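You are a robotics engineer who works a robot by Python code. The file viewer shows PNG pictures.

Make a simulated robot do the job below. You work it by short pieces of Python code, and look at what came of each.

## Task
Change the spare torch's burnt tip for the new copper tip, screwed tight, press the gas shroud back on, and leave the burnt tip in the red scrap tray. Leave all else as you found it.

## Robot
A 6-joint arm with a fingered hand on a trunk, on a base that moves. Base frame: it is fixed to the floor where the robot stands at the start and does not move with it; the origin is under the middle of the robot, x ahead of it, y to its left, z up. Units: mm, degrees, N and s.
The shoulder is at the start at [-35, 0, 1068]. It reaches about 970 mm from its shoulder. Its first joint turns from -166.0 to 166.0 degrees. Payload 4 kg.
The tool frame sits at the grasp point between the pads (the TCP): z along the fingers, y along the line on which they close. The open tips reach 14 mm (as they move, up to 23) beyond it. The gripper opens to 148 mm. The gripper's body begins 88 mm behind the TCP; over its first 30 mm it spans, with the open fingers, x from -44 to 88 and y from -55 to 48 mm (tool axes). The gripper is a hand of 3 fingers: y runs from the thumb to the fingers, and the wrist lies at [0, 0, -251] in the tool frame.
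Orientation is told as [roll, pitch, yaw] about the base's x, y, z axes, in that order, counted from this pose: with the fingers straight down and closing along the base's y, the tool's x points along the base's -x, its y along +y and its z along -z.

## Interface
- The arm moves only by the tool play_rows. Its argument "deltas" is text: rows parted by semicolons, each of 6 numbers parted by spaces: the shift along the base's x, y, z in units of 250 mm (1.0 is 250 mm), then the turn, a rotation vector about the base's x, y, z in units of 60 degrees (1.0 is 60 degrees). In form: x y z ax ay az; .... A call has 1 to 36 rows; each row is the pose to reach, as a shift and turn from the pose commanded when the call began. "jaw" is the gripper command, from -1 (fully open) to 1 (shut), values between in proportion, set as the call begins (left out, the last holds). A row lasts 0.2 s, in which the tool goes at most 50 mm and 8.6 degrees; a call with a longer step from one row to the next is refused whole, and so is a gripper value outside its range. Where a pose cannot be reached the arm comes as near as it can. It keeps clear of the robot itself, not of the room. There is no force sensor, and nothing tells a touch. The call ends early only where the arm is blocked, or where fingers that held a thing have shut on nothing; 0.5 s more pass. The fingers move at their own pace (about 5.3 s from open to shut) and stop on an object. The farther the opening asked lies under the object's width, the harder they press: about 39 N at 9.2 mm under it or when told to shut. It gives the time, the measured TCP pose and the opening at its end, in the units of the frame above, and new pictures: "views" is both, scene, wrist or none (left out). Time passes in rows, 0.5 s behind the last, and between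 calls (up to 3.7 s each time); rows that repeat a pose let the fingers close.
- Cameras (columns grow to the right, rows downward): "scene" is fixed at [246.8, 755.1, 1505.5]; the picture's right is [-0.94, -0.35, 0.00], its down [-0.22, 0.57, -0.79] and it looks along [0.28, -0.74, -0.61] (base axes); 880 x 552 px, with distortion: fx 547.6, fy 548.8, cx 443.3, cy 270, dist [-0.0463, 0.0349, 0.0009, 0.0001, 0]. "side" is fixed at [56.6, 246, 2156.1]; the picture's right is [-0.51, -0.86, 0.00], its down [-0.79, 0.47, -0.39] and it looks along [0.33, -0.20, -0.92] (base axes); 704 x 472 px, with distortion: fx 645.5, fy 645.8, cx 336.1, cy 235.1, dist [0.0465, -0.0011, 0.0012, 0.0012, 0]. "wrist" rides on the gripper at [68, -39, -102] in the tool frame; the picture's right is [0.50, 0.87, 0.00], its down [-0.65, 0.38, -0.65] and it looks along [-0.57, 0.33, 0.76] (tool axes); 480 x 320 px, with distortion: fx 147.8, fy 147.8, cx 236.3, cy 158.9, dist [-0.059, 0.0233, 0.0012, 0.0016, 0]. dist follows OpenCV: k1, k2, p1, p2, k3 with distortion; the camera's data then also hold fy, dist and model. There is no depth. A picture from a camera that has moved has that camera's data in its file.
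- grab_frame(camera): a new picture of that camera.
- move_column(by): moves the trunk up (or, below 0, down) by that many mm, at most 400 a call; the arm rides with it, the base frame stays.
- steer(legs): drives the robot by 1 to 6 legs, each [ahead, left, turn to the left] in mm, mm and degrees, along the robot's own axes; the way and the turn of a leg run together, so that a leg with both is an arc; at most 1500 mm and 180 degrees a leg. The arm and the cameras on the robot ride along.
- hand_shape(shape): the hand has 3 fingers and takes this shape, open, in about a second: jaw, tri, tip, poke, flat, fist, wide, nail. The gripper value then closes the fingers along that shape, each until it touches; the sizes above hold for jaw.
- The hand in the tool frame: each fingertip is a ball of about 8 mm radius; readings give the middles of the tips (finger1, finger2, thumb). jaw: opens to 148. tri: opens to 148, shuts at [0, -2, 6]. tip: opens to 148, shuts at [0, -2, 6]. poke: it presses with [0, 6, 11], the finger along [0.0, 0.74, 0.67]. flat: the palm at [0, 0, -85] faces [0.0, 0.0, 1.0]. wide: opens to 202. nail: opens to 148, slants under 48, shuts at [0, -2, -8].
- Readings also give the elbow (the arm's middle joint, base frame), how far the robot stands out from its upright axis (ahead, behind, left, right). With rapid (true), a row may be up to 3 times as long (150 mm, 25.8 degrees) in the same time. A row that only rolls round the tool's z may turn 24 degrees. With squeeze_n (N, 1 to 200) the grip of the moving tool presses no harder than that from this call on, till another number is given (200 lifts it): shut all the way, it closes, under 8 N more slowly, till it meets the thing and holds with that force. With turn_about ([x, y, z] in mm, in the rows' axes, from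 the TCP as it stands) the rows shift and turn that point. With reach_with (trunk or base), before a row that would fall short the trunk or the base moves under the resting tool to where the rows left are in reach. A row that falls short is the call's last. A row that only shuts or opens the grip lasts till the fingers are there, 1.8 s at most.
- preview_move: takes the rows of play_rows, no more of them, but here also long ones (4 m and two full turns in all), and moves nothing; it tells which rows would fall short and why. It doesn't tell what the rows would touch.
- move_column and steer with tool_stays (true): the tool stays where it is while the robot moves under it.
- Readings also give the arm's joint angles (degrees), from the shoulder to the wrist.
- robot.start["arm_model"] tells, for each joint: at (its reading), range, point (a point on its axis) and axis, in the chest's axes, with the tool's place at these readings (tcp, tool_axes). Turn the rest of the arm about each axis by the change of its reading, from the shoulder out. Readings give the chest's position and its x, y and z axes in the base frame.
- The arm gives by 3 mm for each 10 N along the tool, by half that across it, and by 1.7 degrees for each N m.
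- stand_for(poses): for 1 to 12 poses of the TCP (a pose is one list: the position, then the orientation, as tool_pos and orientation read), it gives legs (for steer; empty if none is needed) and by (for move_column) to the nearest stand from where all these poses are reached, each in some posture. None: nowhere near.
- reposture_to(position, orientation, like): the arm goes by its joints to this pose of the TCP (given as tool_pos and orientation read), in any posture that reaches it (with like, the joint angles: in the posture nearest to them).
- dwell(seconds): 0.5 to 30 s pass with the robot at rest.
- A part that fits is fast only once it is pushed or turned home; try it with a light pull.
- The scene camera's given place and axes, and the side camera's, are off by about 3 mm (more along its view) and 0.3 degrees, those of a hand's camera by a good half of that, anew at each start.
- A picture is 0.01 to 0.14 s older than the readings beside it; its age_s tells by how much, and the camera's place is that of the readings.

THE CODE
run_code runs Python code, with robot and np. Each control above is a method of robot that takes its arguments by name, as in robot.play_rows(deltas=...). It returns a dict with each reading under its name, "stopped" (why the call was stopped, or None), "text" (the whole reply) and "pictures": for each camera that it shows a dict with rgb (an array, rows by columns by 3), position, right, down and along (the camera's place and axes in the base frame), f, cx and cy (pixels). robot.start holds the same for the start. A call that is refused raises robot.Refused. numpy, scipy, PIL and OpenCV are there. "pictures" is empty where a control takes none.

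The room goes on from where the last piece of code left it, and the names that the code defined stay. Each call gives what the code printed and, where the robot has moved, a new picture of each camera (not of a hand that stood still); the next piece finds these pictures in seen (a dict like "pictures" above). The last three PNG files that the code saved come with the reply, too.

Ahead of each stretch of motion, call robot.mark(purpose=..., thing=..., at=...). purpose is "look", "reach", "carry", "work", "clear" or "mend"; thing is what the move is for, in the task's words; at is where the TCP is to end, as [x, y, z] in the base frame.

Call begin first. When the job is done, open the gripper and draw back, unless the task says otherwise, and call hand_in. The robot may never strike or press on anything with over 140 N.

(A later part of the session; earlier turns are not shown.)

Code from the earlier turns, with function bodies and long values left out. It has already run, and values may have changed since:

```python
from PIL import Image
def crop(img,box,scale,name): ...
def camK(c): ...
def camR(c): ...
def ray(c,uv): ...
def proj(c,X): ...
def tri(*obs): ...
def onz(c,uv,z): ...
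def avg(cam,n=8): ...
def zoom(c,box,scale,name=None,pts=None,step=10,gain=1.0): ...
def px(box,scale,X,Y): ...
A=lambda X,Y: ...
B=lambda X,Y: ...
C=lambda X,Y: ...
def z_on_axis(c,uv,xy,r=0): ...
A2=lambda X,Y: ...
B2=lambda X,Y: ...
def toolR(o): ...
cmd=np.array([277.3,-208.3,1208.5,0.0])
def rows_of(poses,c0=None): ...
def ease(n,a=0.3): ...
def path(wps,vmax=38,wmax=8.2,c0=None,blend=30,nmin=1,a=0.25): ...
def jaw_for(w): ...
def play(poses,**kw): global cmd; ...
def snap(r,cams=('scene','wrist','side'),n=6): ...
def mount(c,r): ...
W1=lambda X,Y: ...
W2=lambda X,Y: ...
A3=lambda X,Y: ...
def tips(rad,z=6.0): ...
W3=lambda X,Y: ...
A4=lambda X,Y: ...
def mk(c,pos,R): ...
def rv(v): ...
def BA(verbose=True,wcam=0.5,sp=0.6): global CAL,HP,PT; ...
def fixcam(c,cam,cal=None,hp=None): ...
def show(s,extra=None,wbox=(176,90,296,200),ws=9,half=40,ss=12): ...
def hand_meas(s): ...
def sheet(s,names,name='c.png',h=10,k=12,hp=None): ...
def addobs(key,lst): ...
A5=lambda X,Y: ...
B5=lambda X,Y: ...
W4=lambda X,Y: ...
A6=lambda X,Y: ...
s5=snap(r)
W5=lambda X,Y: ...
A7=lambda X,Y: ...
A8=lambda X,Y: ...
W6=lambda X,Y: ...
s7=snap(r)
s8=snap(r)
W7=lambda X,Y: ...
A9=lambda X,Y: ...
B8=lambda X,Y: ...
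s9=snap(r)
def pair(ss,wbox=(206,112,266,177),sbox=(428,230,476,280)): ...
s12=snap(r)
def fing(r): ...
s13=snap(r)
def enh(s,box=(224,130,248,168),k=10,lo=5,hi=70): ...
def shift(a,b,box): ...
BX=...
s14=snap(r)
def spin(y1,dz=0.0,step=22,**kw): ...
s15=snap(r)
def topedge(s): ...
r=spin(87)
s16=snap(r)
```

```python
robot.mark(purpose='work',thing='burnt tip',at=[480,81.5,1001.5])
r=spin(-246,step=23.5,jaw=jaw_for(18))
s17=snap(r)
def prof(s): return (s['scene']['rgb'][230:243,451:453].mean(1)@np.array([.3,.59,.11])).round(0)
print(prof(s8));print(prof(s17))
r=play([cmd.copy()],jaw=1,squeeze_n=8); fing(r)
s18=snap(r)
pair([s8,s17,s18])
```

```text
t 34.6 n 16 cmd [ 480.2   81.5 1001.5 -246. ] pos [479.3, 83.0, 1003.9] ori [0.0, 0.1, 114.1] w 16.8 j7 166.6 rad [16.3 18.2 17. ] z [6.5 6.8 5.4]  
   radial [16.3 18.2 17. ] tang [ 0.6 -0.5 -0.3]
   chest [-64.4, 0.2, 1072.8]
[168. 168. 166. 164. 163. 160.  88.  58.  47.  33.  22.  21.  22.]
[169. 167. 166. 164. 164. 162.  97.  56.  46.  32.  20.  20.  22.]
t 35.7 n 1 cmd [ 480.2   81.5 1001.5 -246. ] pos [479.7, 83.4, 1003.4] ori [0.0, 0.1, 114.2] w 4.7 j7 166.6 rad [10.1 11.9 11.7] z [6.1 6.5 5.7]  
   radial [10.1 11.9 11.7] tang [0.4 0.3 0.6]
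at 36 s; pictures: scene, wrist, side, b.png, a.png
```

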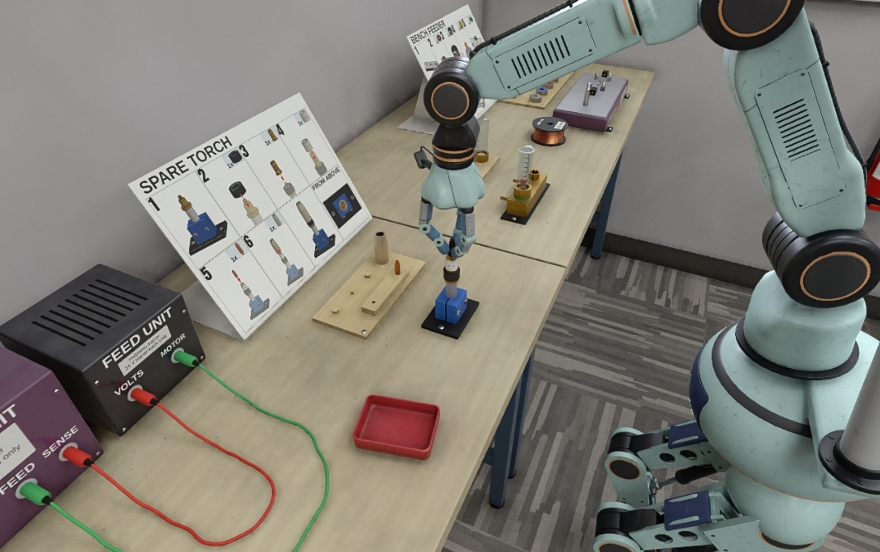

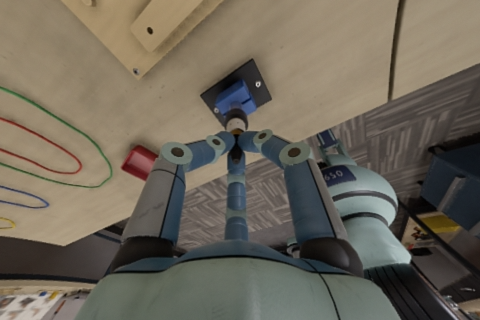

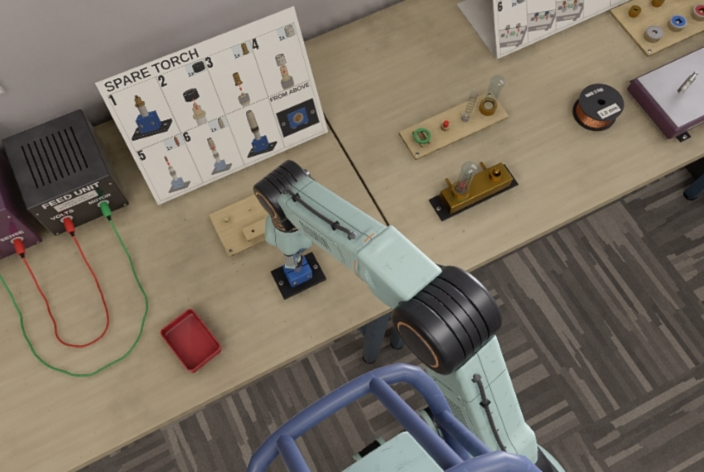

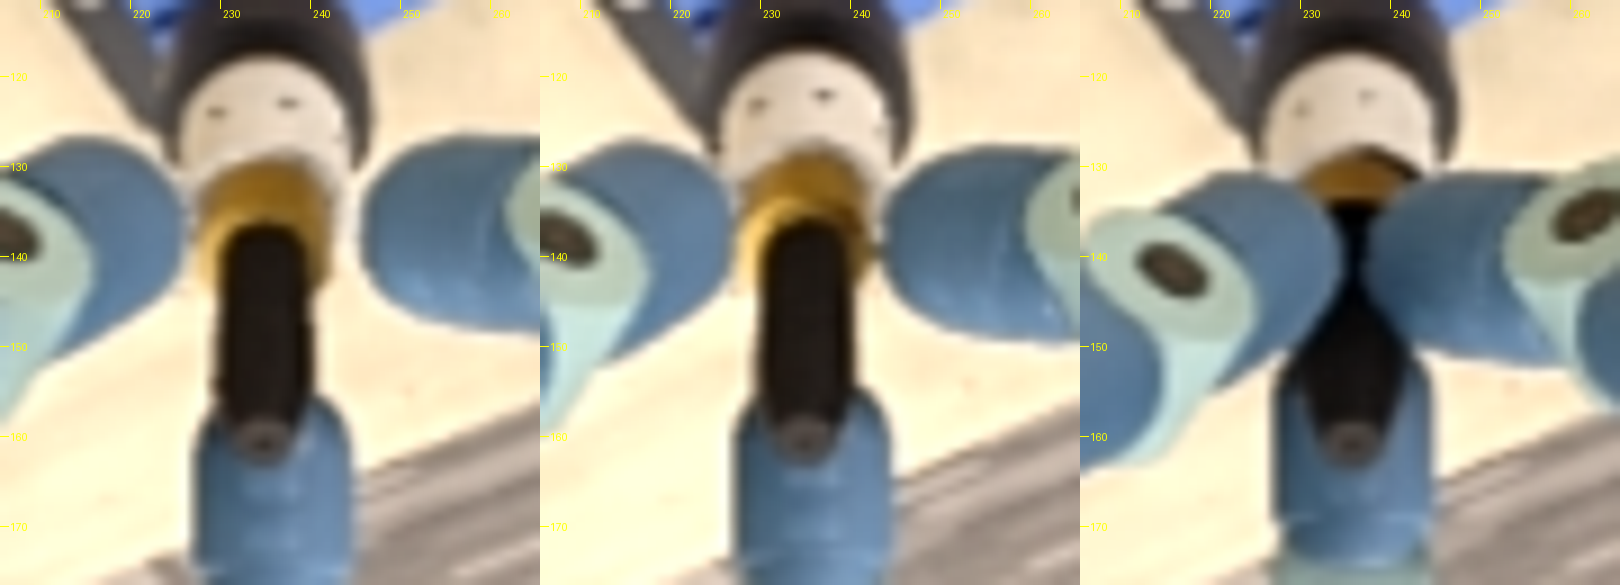

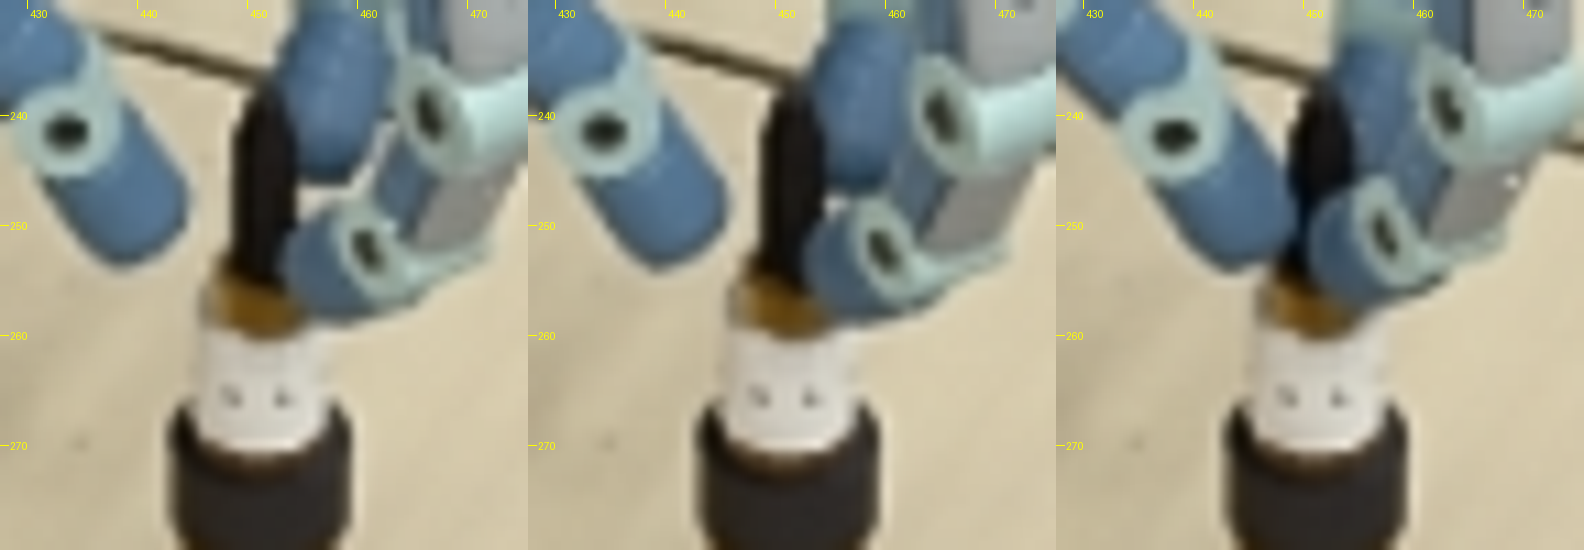

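```python
for nm,(a,b) in {'8-17':(s8,s17),'9-18':(s9,s18),'17-18':(s17,s18),'8-9':(s8,s9)}.items():
    print(nm,'top',shift(a['wrist'],b['wrist'],(230,156,242,166)),'ring',shift(a['wrist'],b['wrist'],(226,110,245,121)), 'scene cone',shift(a['scene'],b['scene'],(447,238,453,244)))
np.set_printoptions(linewidth=200,suppress=True)
for s in (s5,s8,s17,s9,s18,s14,s15): print((s['scene']['rgb'][235:244,447:456]@np.array([.3,.59,.11])).round(0).astype(int))
ims=[zoom(s['scene'],(444,232,459,262),16,step=1000,gain=1.6) for s in (s5,s8,s17,s14,s15)]
im=Image.new('RGB',(240*5,480)); [im.paste(i,(240*k,0)) for k,i in enumerate(ims)]; im.save('a.png')
```

```text
8-17 top (array([ 0.41, -0.25]), 0.98) ring (array([ 0.24, -0.67]), 0.99) scene cone (array([-0.11, -0.12]), 1.0)
9-18 top (array([-0.03,  0.85]), 0.99) ring (array([0.03, 0.36]), 0.99) scene cone (array([-0.17,  0.19]), 1.0)
17-18 top (array([0.49, 0.58]), 0.98) ring (array([0.44, 0.28]), 1.0) scene cone (array([ 0.15, -0.1 ]), 0.99)
8-9 top (array([ 0.98, -0.48]), 0.96) ring (array([ 0.59, -0.75]), 1.0) scene cone (array([ 0.2 , -0.26]), 0.99)
[[104 116 135 155 165 169 169 169 169]
 [ 76  69  69  86 105 123 137 149 162]
 [165 144 108  91  73  76  89  94 113]
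 [171 174 179 129  68  55  60  91  88]
 [168 173 179  80  47  52  56 134 159]
 [168 174 168  43  27  36  42 119 177]
 [169 174 106  24  25  34  33  82 174]
 [170 173  59  18  28  35  32  47 152]
 [169 168  50  21  31  35  34  40 140]]
[[ 84  99 125 150 160 160  91  64  79]
 [ 63  58  57  71  86  89  64  66  77]
 [160 138  99  82  61  56  61  74  81]
 [165 168 173 122  54  39  50  77  84]
 [162 166 173  71  30  36  38  74  84]
 [162 168 162  40  17  26  28  62  79]
 [163 169  98  20  18  24  24  44  78]
 [165 168  53  11  20  24  24  30  71]
 [164 164  47  13  21  24  25  23  57]]
[[ 82 100 125 151 160 164 133  64  64]
 [ 63  58  58  73  87 107  85  57  69]
 [160 138 101  73  52  60  59  61  71]
 [164 169 174 101  47  45  50  66  75]
 [162 168 161  51  28  35  33  65  78]
 [163 169 134  29  16  24  24  58  78]
 [164 169  87  17  17  23  23  43  74]
 [165 163  50  12  20  23  23  26  66]
 [164 165  48  13  21  22  21  22  59]]
[[ 85  99 125 150 160 141  80  64  75]
 [ 65  59  59  73  88  89  68  68  76]
 [159 138 100  83  59  55  61  72  77]
 [165 168 173 122  51  36  47  75  79]
 [163 167 174  71  28  31  31  66  82]
 [164 168 163  40  13  22  21  51  80]
 [165 170  99  18  12  20  20  38  88]
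 [142 168  62   9  14  21  20  23  76]
 [107 147  45   9  17  20  21  20  64]]
[[ 83 100 126 150 159 147  87  63  73]
 [ 66  61  59  74  89  85  63  63  72]
 [159 139 101  76  49  51  58  71  74]
 [165 168 176 110  45  42  48  74  78]
 [163 167 167  54  24  31  31  62  80]
 [165 169 164  38  12  22  21  47  76]
 [167 168  90  15  13  20  20  35  85]
 [161 165  50   8  15  21  20  23  71]
 [128 158  47   9  16  19  19  19  61]]
[[ 80  79  84  89  99 107 108 104  96]
 [ 70  79  86  93 100 107 106 103  94]
 [ 72  80  90  97  92  96 102 102  97]
 [ 69  81  90  72  51  44  66  97  95]
 [ 70  84  89  32  30  32  33  83  93]
 [ 70  84  90  20  15  19  20  63  89]
 [ 71  82  46  12  15  19  15  29  80]
 [ 68  75  25  11  16  19  17  17  63]
 [ 61  65  20  12  17  18  16  14  55]]
[[ 78  71  74  84  95 105 110  99  88]
 [ 67  67  74  82  90  96  98  93  84]
 [ 63  71  79  79  70  72  82  94  89]
 [ 59  66  77  62  45  43  52  87  87]
 [ 57  65  75  30  29  34  33  74  87]
 [ 56  65  67  18  17  23  23  54  87]
 [ 54  61  39  12  17  23  19  27  83]
 [ 53  57  23  13  18  22  21  22  72]
 [ 53  53  18  13  18  20  20  19  64]]
at 36 s; pictures: a.png
```

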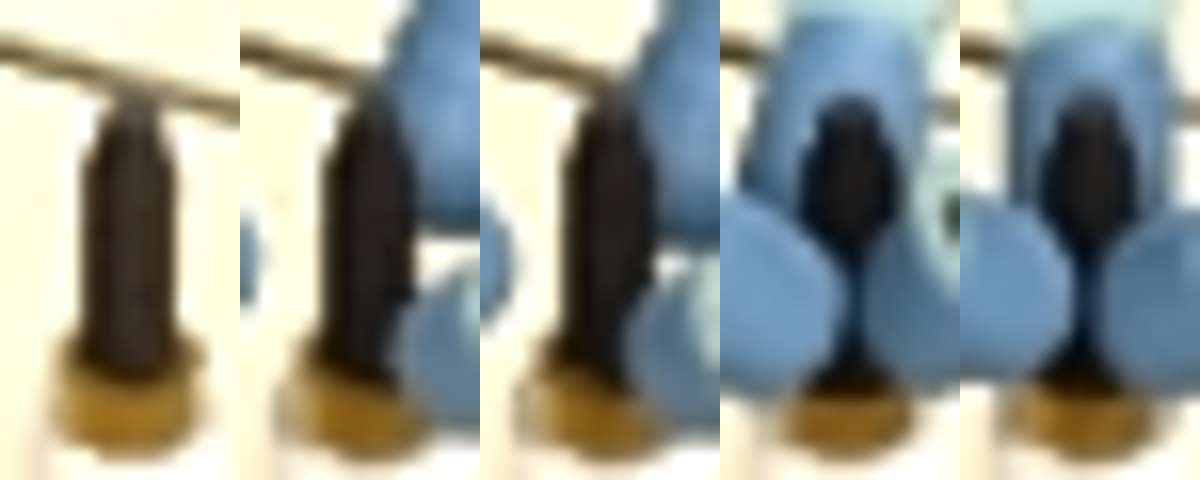

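```python
robot.mark(purpose='work',thing='burnt tip',at=[480,81.5,1004.5])
try:
    r=spin(87,dz=3.0,step=23.5)
except robot.Refused as e:
    print('refused',e)
else:
    s19=snap(r)
    pair([s16,s19])
    a,b=s16,s19
    print('top',shift(a['wrist'],b['wrist'],(230,156,242,166)),'ring',shift(a['wrist'],b['wrist'],(226,110,245,121)))
```

```text
t 39.5 n 16 cmd [ 480.2   81.5 1004.5   87. ] pos [479.8, 82.3, 1005.2] ori [0.1, -0.1, 87.3] w 4.6 j7 -166.7 rad [10.2 11.9 10.1] z [5.1 6.5 6. ]  
   radial [10.1 11.9 10.1] tang [-0.7  0.3 -0.1]
   chest [-64.0, 0.2, 1072.8]
top (array([0.64, 0.99]), 1.0) ring (array([0.63, 0.19]), 1.0)
at 39 s; pictures: scene, wrist, side, b.png, a.png
```

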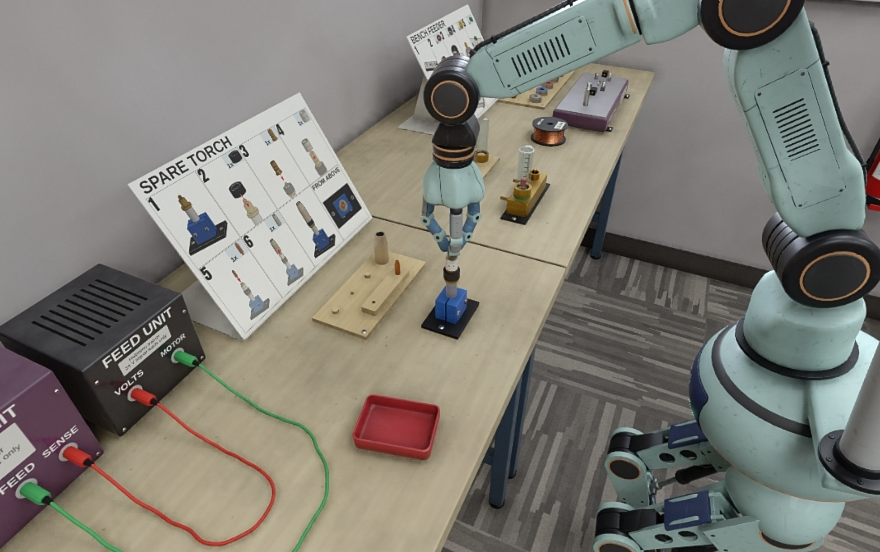

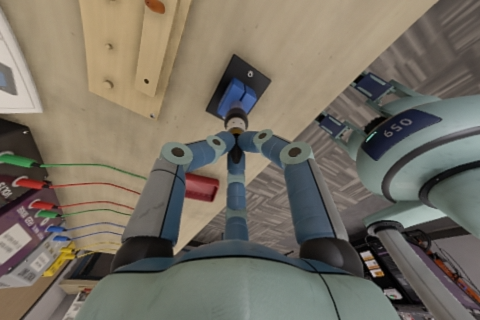

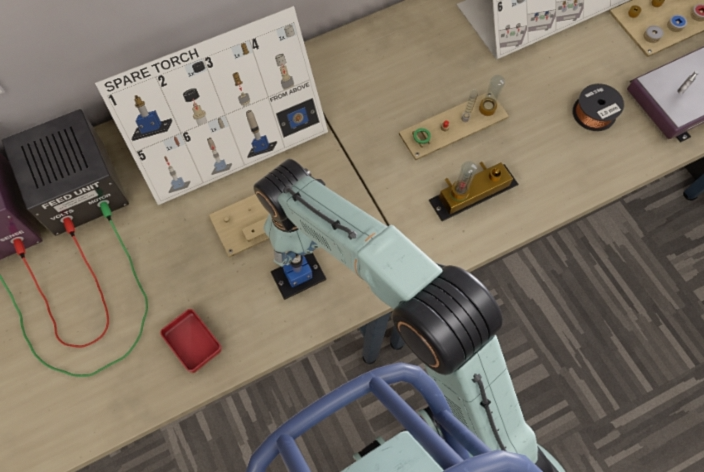

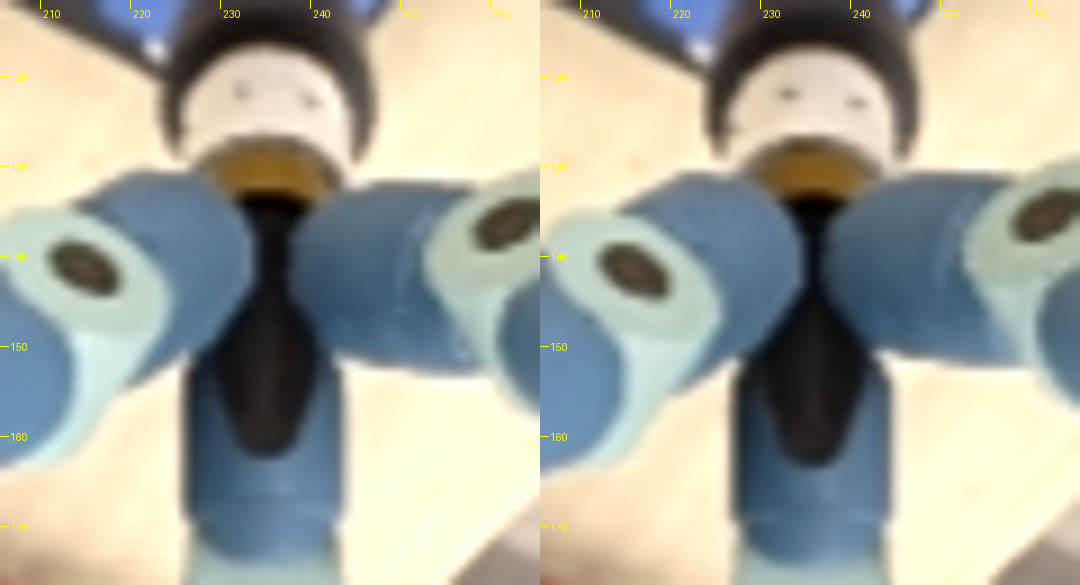

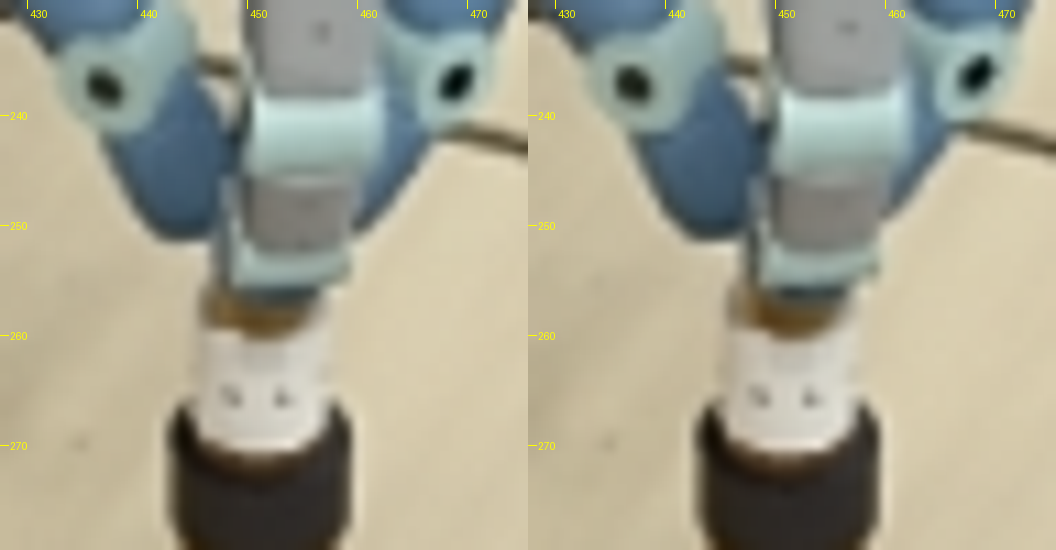

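```python
robot.mark(purpose='work',thing='burnt tip',at=[480,81.5,1006.5])
r=spin(-246,dz=-1.5,step=23.5,jaw=jaw_for(18))
s20=snap(r)
r=play([cmd.copy()],jaw=1,squeeze_n=8); fing(r)
r=spin(87,dz=3.5,step=23.5)
s21=snap(r)
def rise(a,b): print('top',shift(a['wrist'],b['wrist'],(230,156,242,166)),'ring',shift(a['wrist'],b['wrist'],(226,110,245,121)),'hand in scene',shift(a['scene'],b['scene'],(432,140,478,172)))
rise(s17,s20); rise(s19,s21); rise(s16,s19)
pair([s20,s19,s21])
```

```text
t 43.0 n 16 cmd [ 480.2   81.5 1003.  -246. ] pos [479.6, 81.8, 1004.7] ori [0.0, -0.3, 114.0] w 19.4 j7 166.3 rad [17.6 17.7 16.4] z [6.6 5.3 5.5]  
   radial [17.6 17.7 16.4] tang [-0.3  0.  -0. ]
   chest [-64.4, 0.2, 1072.8]
t 44.2 n 1 cmd [ 480.2   81.5 1003.  -246. ] pos [479.6, 83.3, 1004.7] ori [0.0, -0.3, 114.3] w 6.4 j7 166.1 rad [10.7 11.4 10.4] z [6.6 5.5 5.7]  
   radial [10.7 11.4 10.4] tang [-0.1 -0.2  0.4]
t 47.8 n 16 cmd [ 480.2   81.5 1006.5   87. ] pos [479.3, 82.5, 1004.9] ori [0.0, -0.1, 87.3] w 6.5 j7 -166.7 rad [10.1 11.4 10.4] z [5.3 5.5 5.7]  
   radial [10.1 11.4 10.4] tang [ 0.1 -0.2  0.4]
   chest [-64.0, 0.2, 1072.8]
top (array([-0.1 ,  0.61]), 0.99) ring (array([ 0.08, -0.32]), 1.0) hand in scene (array([-0.11, -0.72]), 0.99)
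top (array([-0.23,  0.6 ]), 0.99) ring (array([-0.07,  0.31]), 1.0) hand in scene (array([ 0.14, -0.62]), 0.99)
top (array([0.64, 0.99]), 1.0) ring (array([0.63, 0.19]), 1.0) hand in scene (array([-0.56, -0.56]), 0.99)
at 48 s; pictures: scene, wrist, side, b.png, a.png
```

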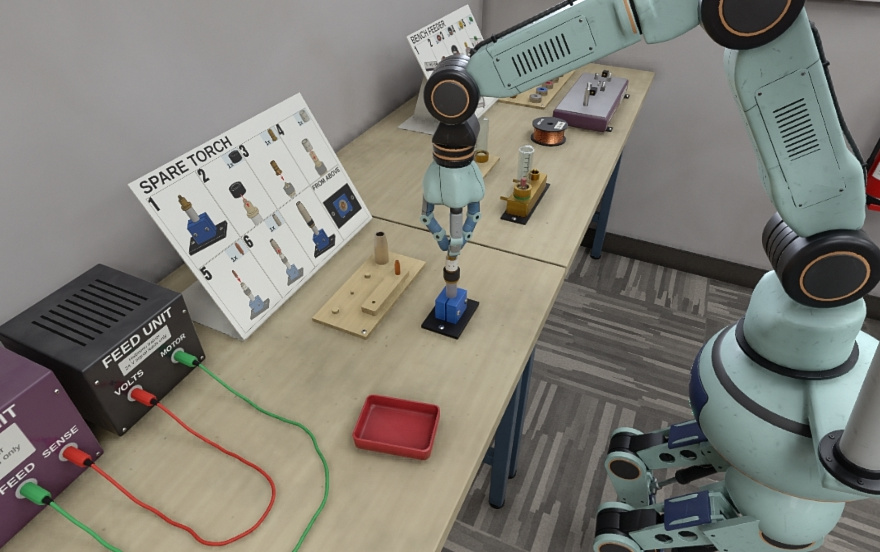

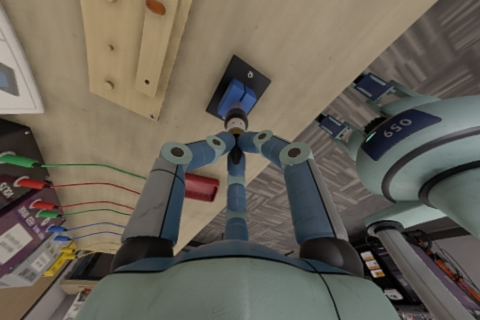

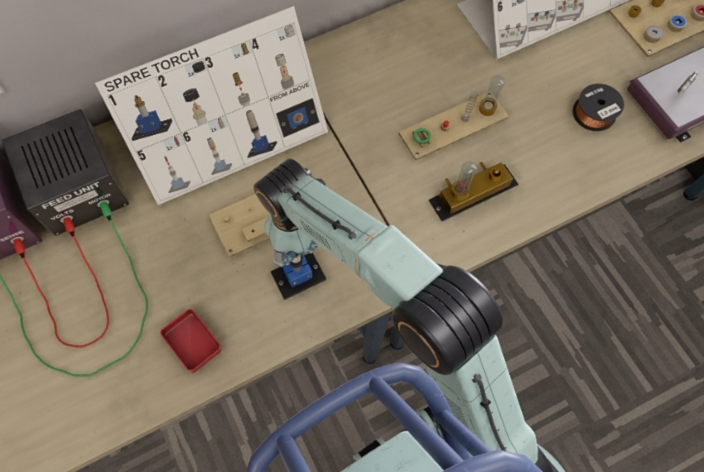

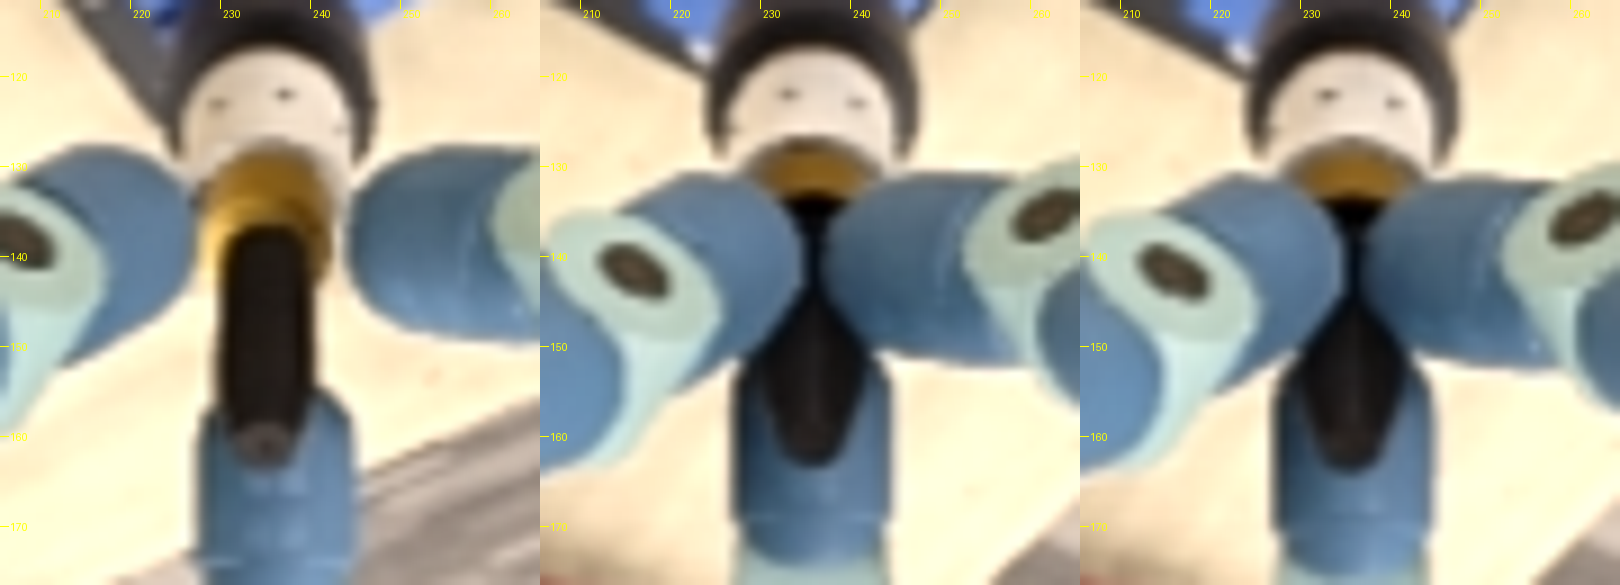

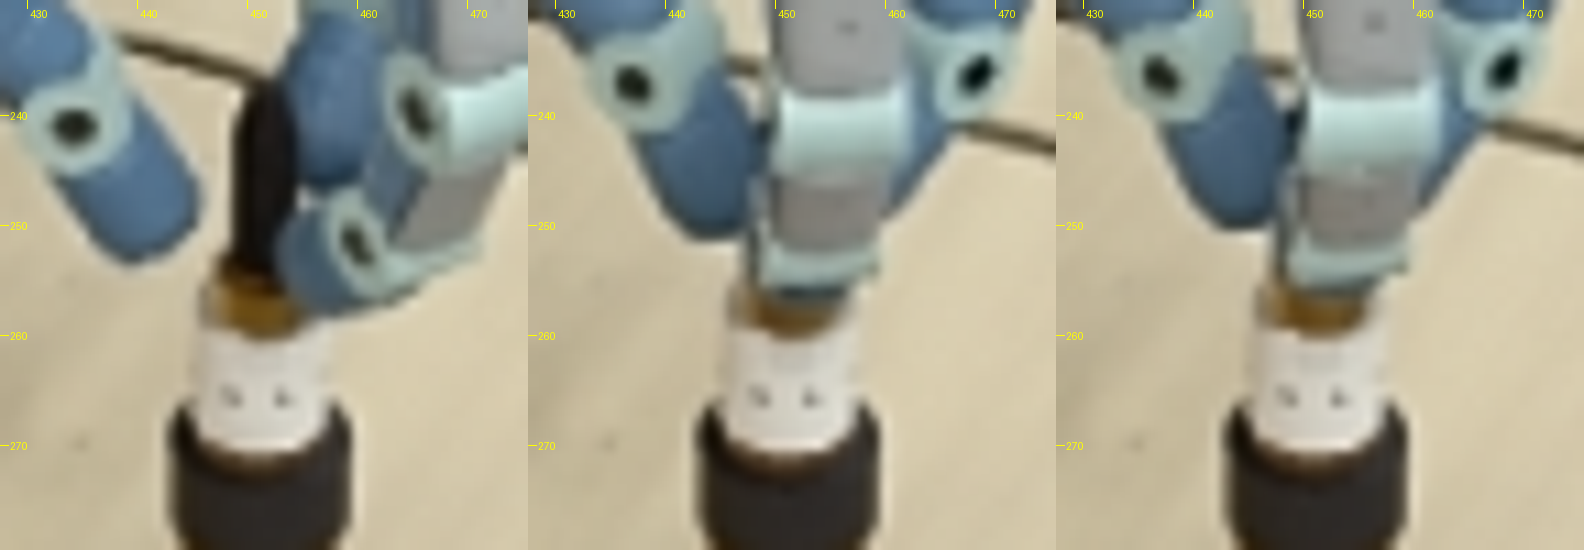

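```python
robot.mark(purpose='work',thing='burnt tip',at=[480,81.5,1007.5])
r=spin(-246,dz=-2.8,step=23.5,jaw=jaw_for(18))
s22=snap(r)
r=play([cmd.copy()],jaw=1,squeeze_n=8); fing(r)
r=spin(87,dz=3.8,step=23.5)
s23=snap(r)
rise(s20,s22); rise(s21,s23); print(hand_meas(s23))
pair([s22,s21,s23])
```

```text
t 51.4 n 16 cmd [ 480.2   81.5 1003.7 -246. ] pos [478.2, 82.2, 1004.3] ori [0.1, 0.1, 114.0] w 16.2 j7 166.8 rad [17.2 16.5 17.4] z [6.2 6.5 6.6]  
   radial [17.2 16.5 17.4] tang [-0.4  0.  -0.2]
   chest [-64.4, 0.3, 1072.8]
t 52.7 n 1 cmd [ 480.2   81.5 1003.7 -246. ] pos [478.5, 82.0, 1004.8] ori [0.1, 0.3, 114.2] w 4.3 j7 166.6 rad [10.1 12.3 10.6] z [6.  7.5 6. ]  
   radial [10.1 12.3 10.6] tang [ 0.1 -0.7  0.1]
t 56.3 n 16 cmd [ 480.2   81.5 1007.5   87. ] pos [479.4, 82.5, 1006.3] ori [0.2, -0.2, 87.2] w 4.3 j7 -166.8 rad [10.1 11.3 10.6] z [6.  7.1 6. ]  
   radial [10.1 11.2 10.6] tang [0.1 0.7 0.1]
   chest [-64.0, 0.3, 1072.8]
top (array([-0.23, -0.04]), 0.99) ring (array([-0.32, -0.07]), 0.99) hand in scene (array([0.14, 0.34]), 0.99)
top (array([-0.32, -0.43]), 0.99) ring (array([-0.4 , -0.74]), 1.0) hand in scene (array([ 0.01, -1.16]), 0.99)
(array([ 479.89042079,   82.25480938, 1007.55102837]), array([ 479.72,   82.1 , 1006.78]), array([[-0.04940942, -0.99877253, -0.00348528],
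       [-0.99876985,  0.04939407,  0.00435999],
       [-0.00418249,  0.00369642, -0.99998442]]))
at 56 s; pictures: scene, wrist, side, b.png, a.png
```

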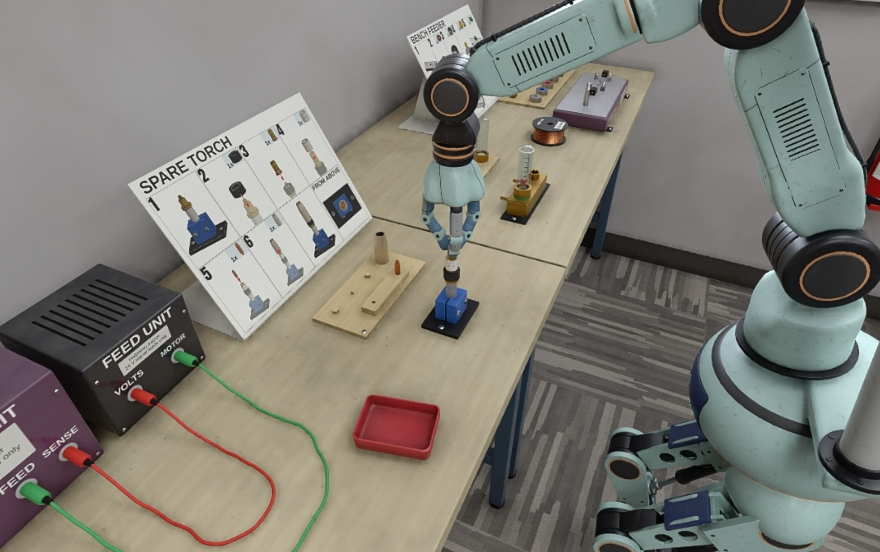

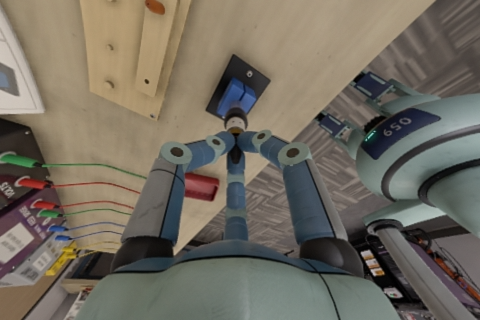

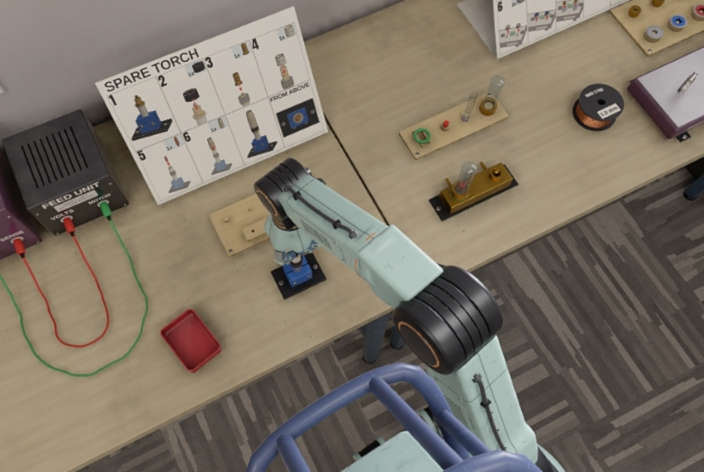

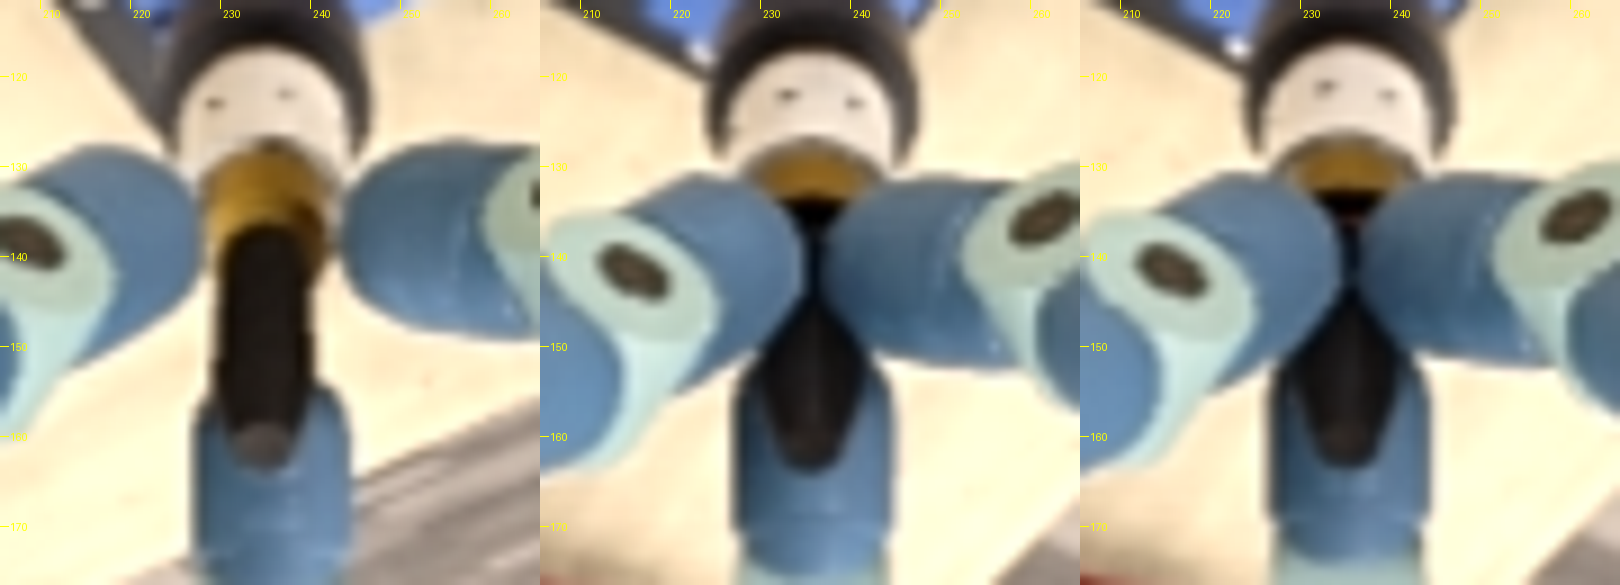

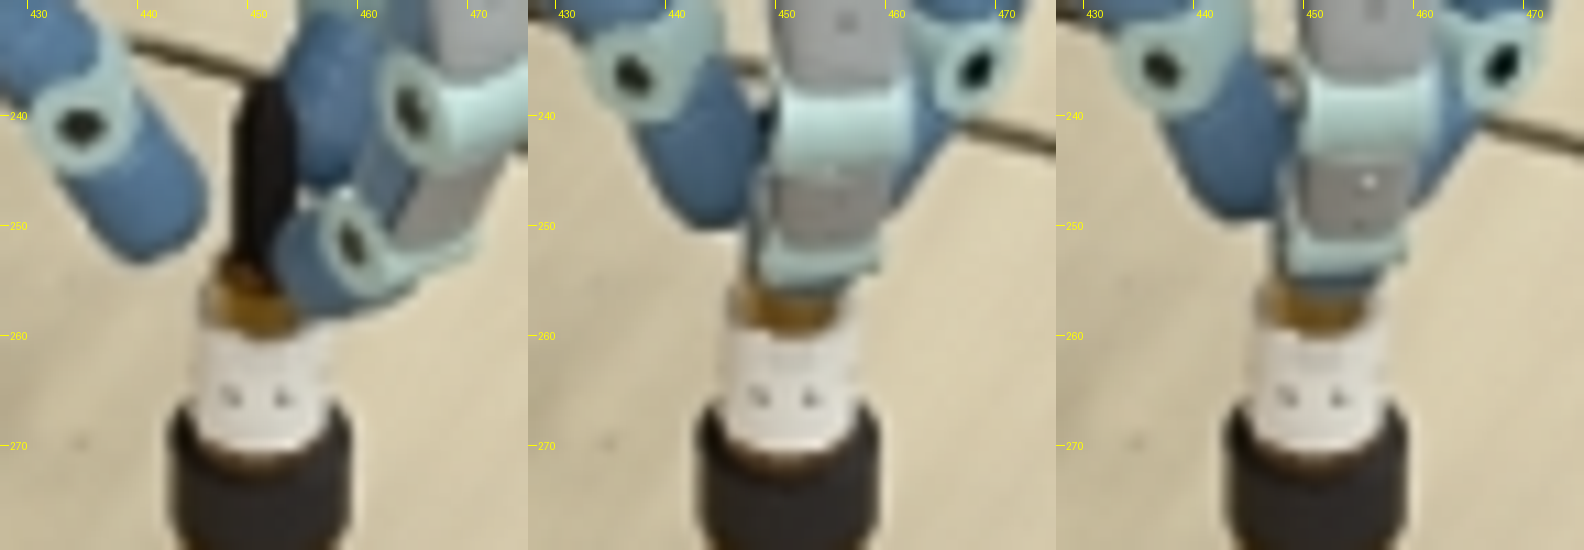

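```python
robot.mark(purpose='carry',thing='burnt tip',at=[480,81.5,1035])
r=play([[480.2,81.5,z,87] for z in (1010,1014,1020,1028,1035)]); fing(r)
s24=snap(r)
pair([s23,s24],sbox=(428,212,476,280),wbox=(206,100,266,177))
```

```text
t 57.7 n 5 cmd [ 480.2   81.5 1035.    87. ] pos [480.9, 81.3, 1037.7] ori [0.0, -0.3, 86.8] w 0.0 j7 -166.7 rad [9.1 8.5 7.1] z [6.3 7.2 5.8]  
   radial [9.1 8.4 7.1] tang [-0.5  0.4 -0.4]
at 58 s; pictures: scene, wrist, side, b.png, a.png
```

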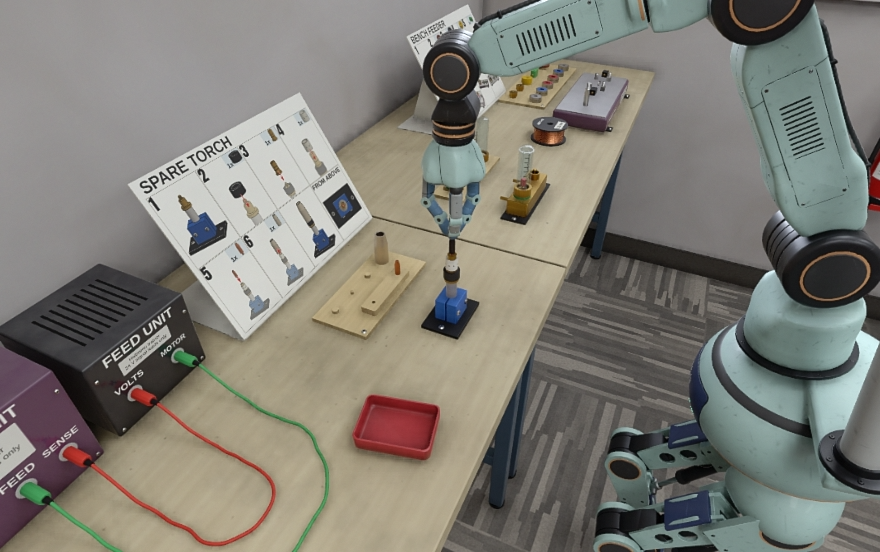

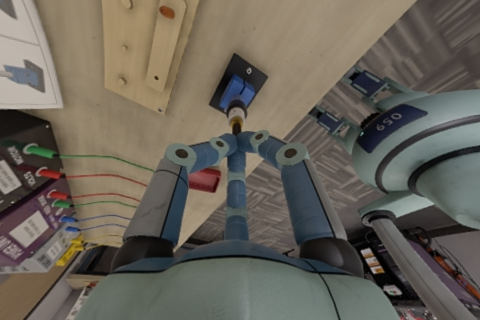

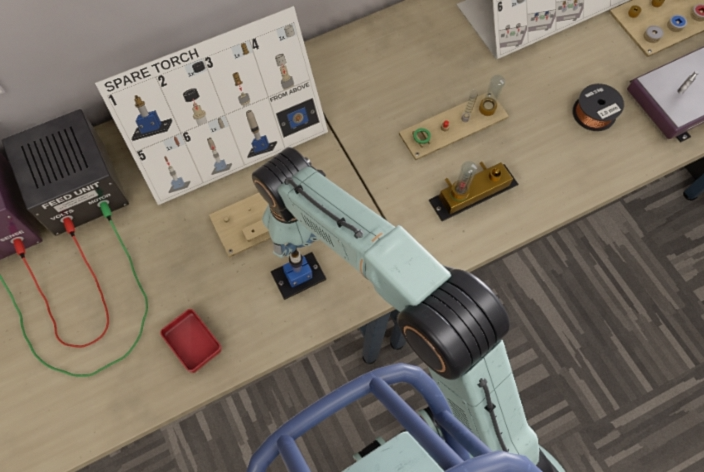

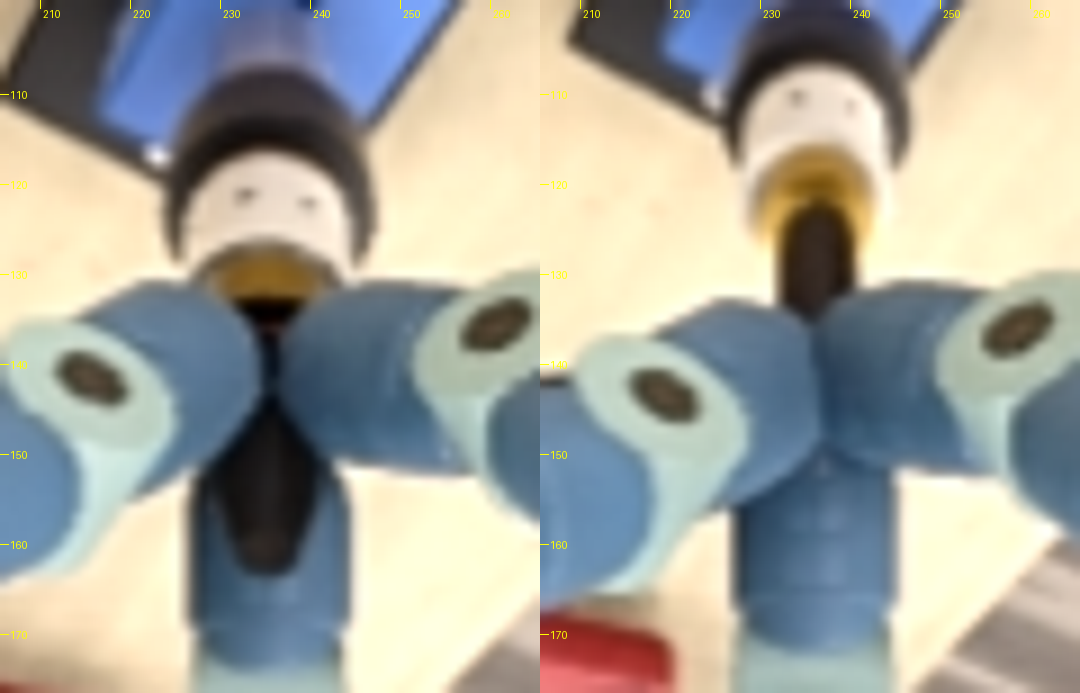

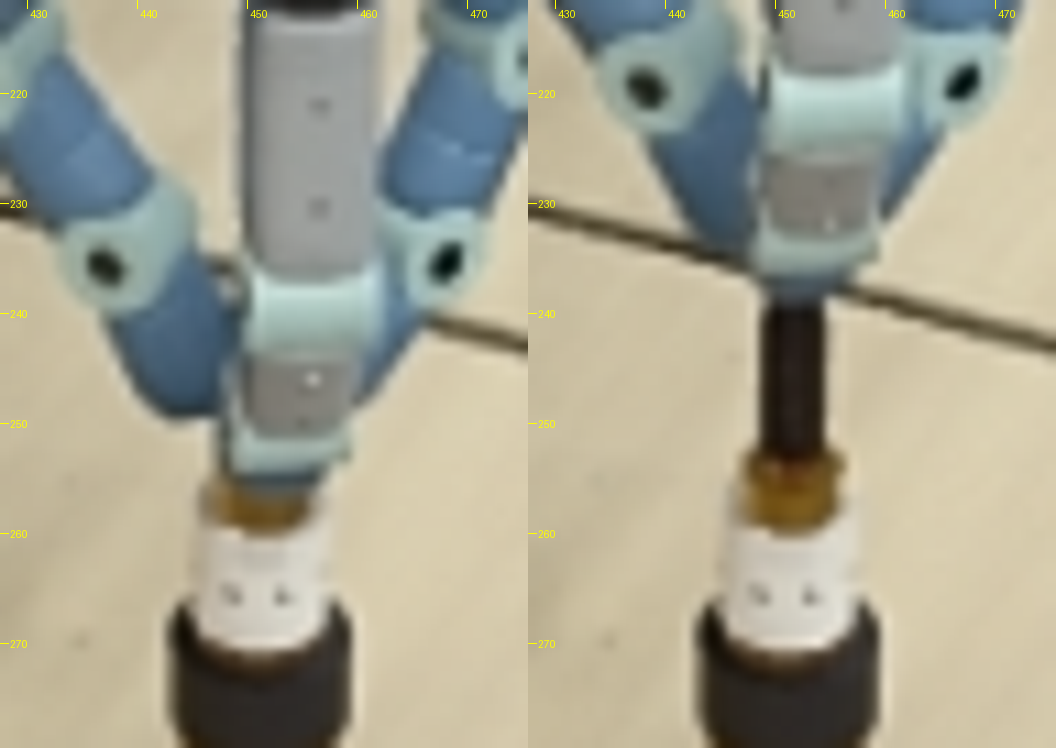

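```python
robot.mark(purpose='mend',thing='burnt tip',at=[480,81.5,1004])
n=16; e=ease(n,1.5/n); zz=np.r_[0,0,0,ease(n-3,0.35)]
r=play([[480.2,81.5,1035-31*zz[i],87-333*e[i]] for i in range(n)],jaw=jaw_for(18))
s25=snap(r)
robot.mark(purpose='work',thing='burnt tip',at=[480,81.5,1009.5])
r=play([cmd.copy()],jaw=1,squeeze_n=8); fing(r)
s26=snap(r)
r=spin(87,dz=5.5,step=23.5)
s27=snap(r)
rise(s22,s25); rise(s23,s27); rise(s26,s27)
pair([s25,s26,s27])
def strip(ss,name='c.png',box=(444,226,459,262),k=14):
    ims=[zoom(s['scene'],box,k,step=10,gain=1.6) for s in ss]
    im=Image.new('RGB',(ims[0].width*len(ims),ims[0].height)); [im.paste(i,(i.width*j,0)) for j,i in enumerate(ims)]; im.save(name)
strip([s8,s17,s20,s22,s25])
```

```text
Traceback (most recent call last):
  File "code32", line 4, in <module>
    r=play([[480.2,81.5,1035-31*zz[i],87-333*e[i]] for i in range(n)],jaw=jaw_for(18))
  File "code4", line 46, in play
    r=robot.play_rows(deltas=rows_of(poses),**kw)
Refused: row 6 steps farther than a row can; nothing moved
at 58 s; pictures: scene, wrist, side
```

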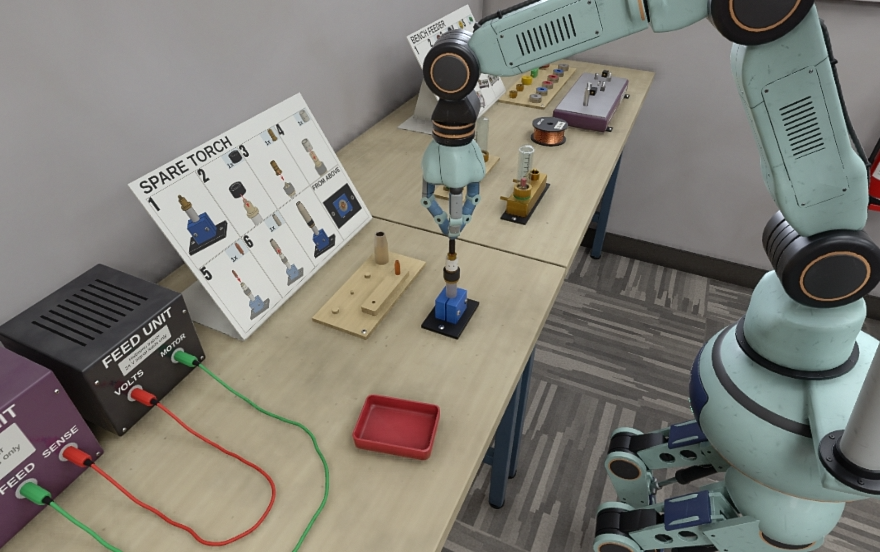

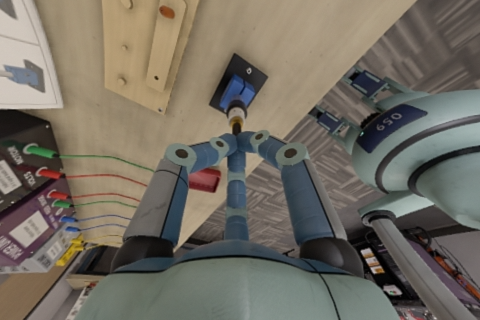

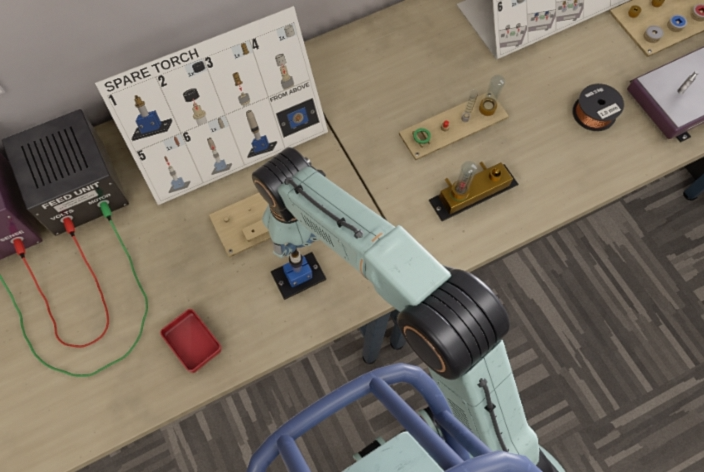

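```python
robot.mark(purpose='mend',thing='burnt tip',at=[480,81.5,1004])
dy=np.array([12]+[23.75]*13+[8.25,4]); dz=np.array([1]+[1.6]*13+[6.2,3]); print(dy.sum(),dz.sum())
r=play([[480.2,81.5,1035-a,87-b] for a,b in zip(np.cumsum(dz),np.cumsum(dy))],jaw=jaw_for(18))
s25=snap(r)
robot.mark(purpose='work',thing='burnt tip',at=[480,81.5,1009.5])
r=play([cmd.copy()],jaw=1,squeeze_n=8); fing(r)
s26=snap(r)
r=spin(87,dz=5.5,step=23.5)
s27=snap(r)
rise(s22,s25); rise(s23,s27); rise(s26,s27)
pair([s25,s26,s27])
def strip(ss,name='c.png',box=(444,226,459,262),k=14):
    ims=[zoom(s['scene'],box,k,step=10,gain=1.6) for s in ss]
    im=Image.new('RGB',(ims[0].width*len(ims),ims[0].height)); [im.paste(i,(i.width*j,0)) for j,i in enumerate(ims)]; im.save(name)
strip([s8,s17,s20,s22,s25])
```

```text
333.0 31.0
t 61.2 n 16 cmd [ 480.2   81.5 1004.  -246. ] pos [479.7, 81.6, 1005.8] ori [-0.2, -0.2, 114.0] w 18.0 j7 166.4 rad [17.1 16.4 17. ] z [5.8 5.7 6.3]  
t 62.4 n 1 cmd [ 480.2   81.5 1004.  -246. ] pos [479.9, 82.0, 1005.7] ori [-0.2, -0.1, 114.2] w 6.0 j7 166.2 rad [10.1 11.6 10.8] z [5.9 6.1 6.3]  
   radial [10.1 11.6 10.8] tang [-0.5  0.6 -0.6]
t 66.0 n 16 cmd [ 480.2   81.5 1009.5   87. ] pos [480.2, 82.3, 1007.1] ori [0.1, 0.0, 87.2] w 5.9 j7 -166.5 rad [10.1 11.2 10.2] z [6.4 5.7 5.3]  
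   radial [10.1 11.1 10.2] tang [ 1.2 -1.7 -0.4]
   chest [-63.7, -1.0, 1073.9]
top (array([0.01, 0.34]), 0.99) ring (array([ 0.26, -0.27]), 1.0) hand in scene (array([ 0.39, -1.16]), 0.98)
top (array([ 0.87, -0.24]), 0.99) ring (array([ 0.63, -0.54]), 1.0) hand in scene (array([-0.44, -0.1 ]), 0.99)
top (array([ 0.69, -0.56]), 0.95) ring (array([ 0.52, -0.66]), 0.99) hand in scene (array([-1.01, -1.34]), 0.98)
at 66 s; pictures: scene, wrist, side, b.png, a.png, c.png
```

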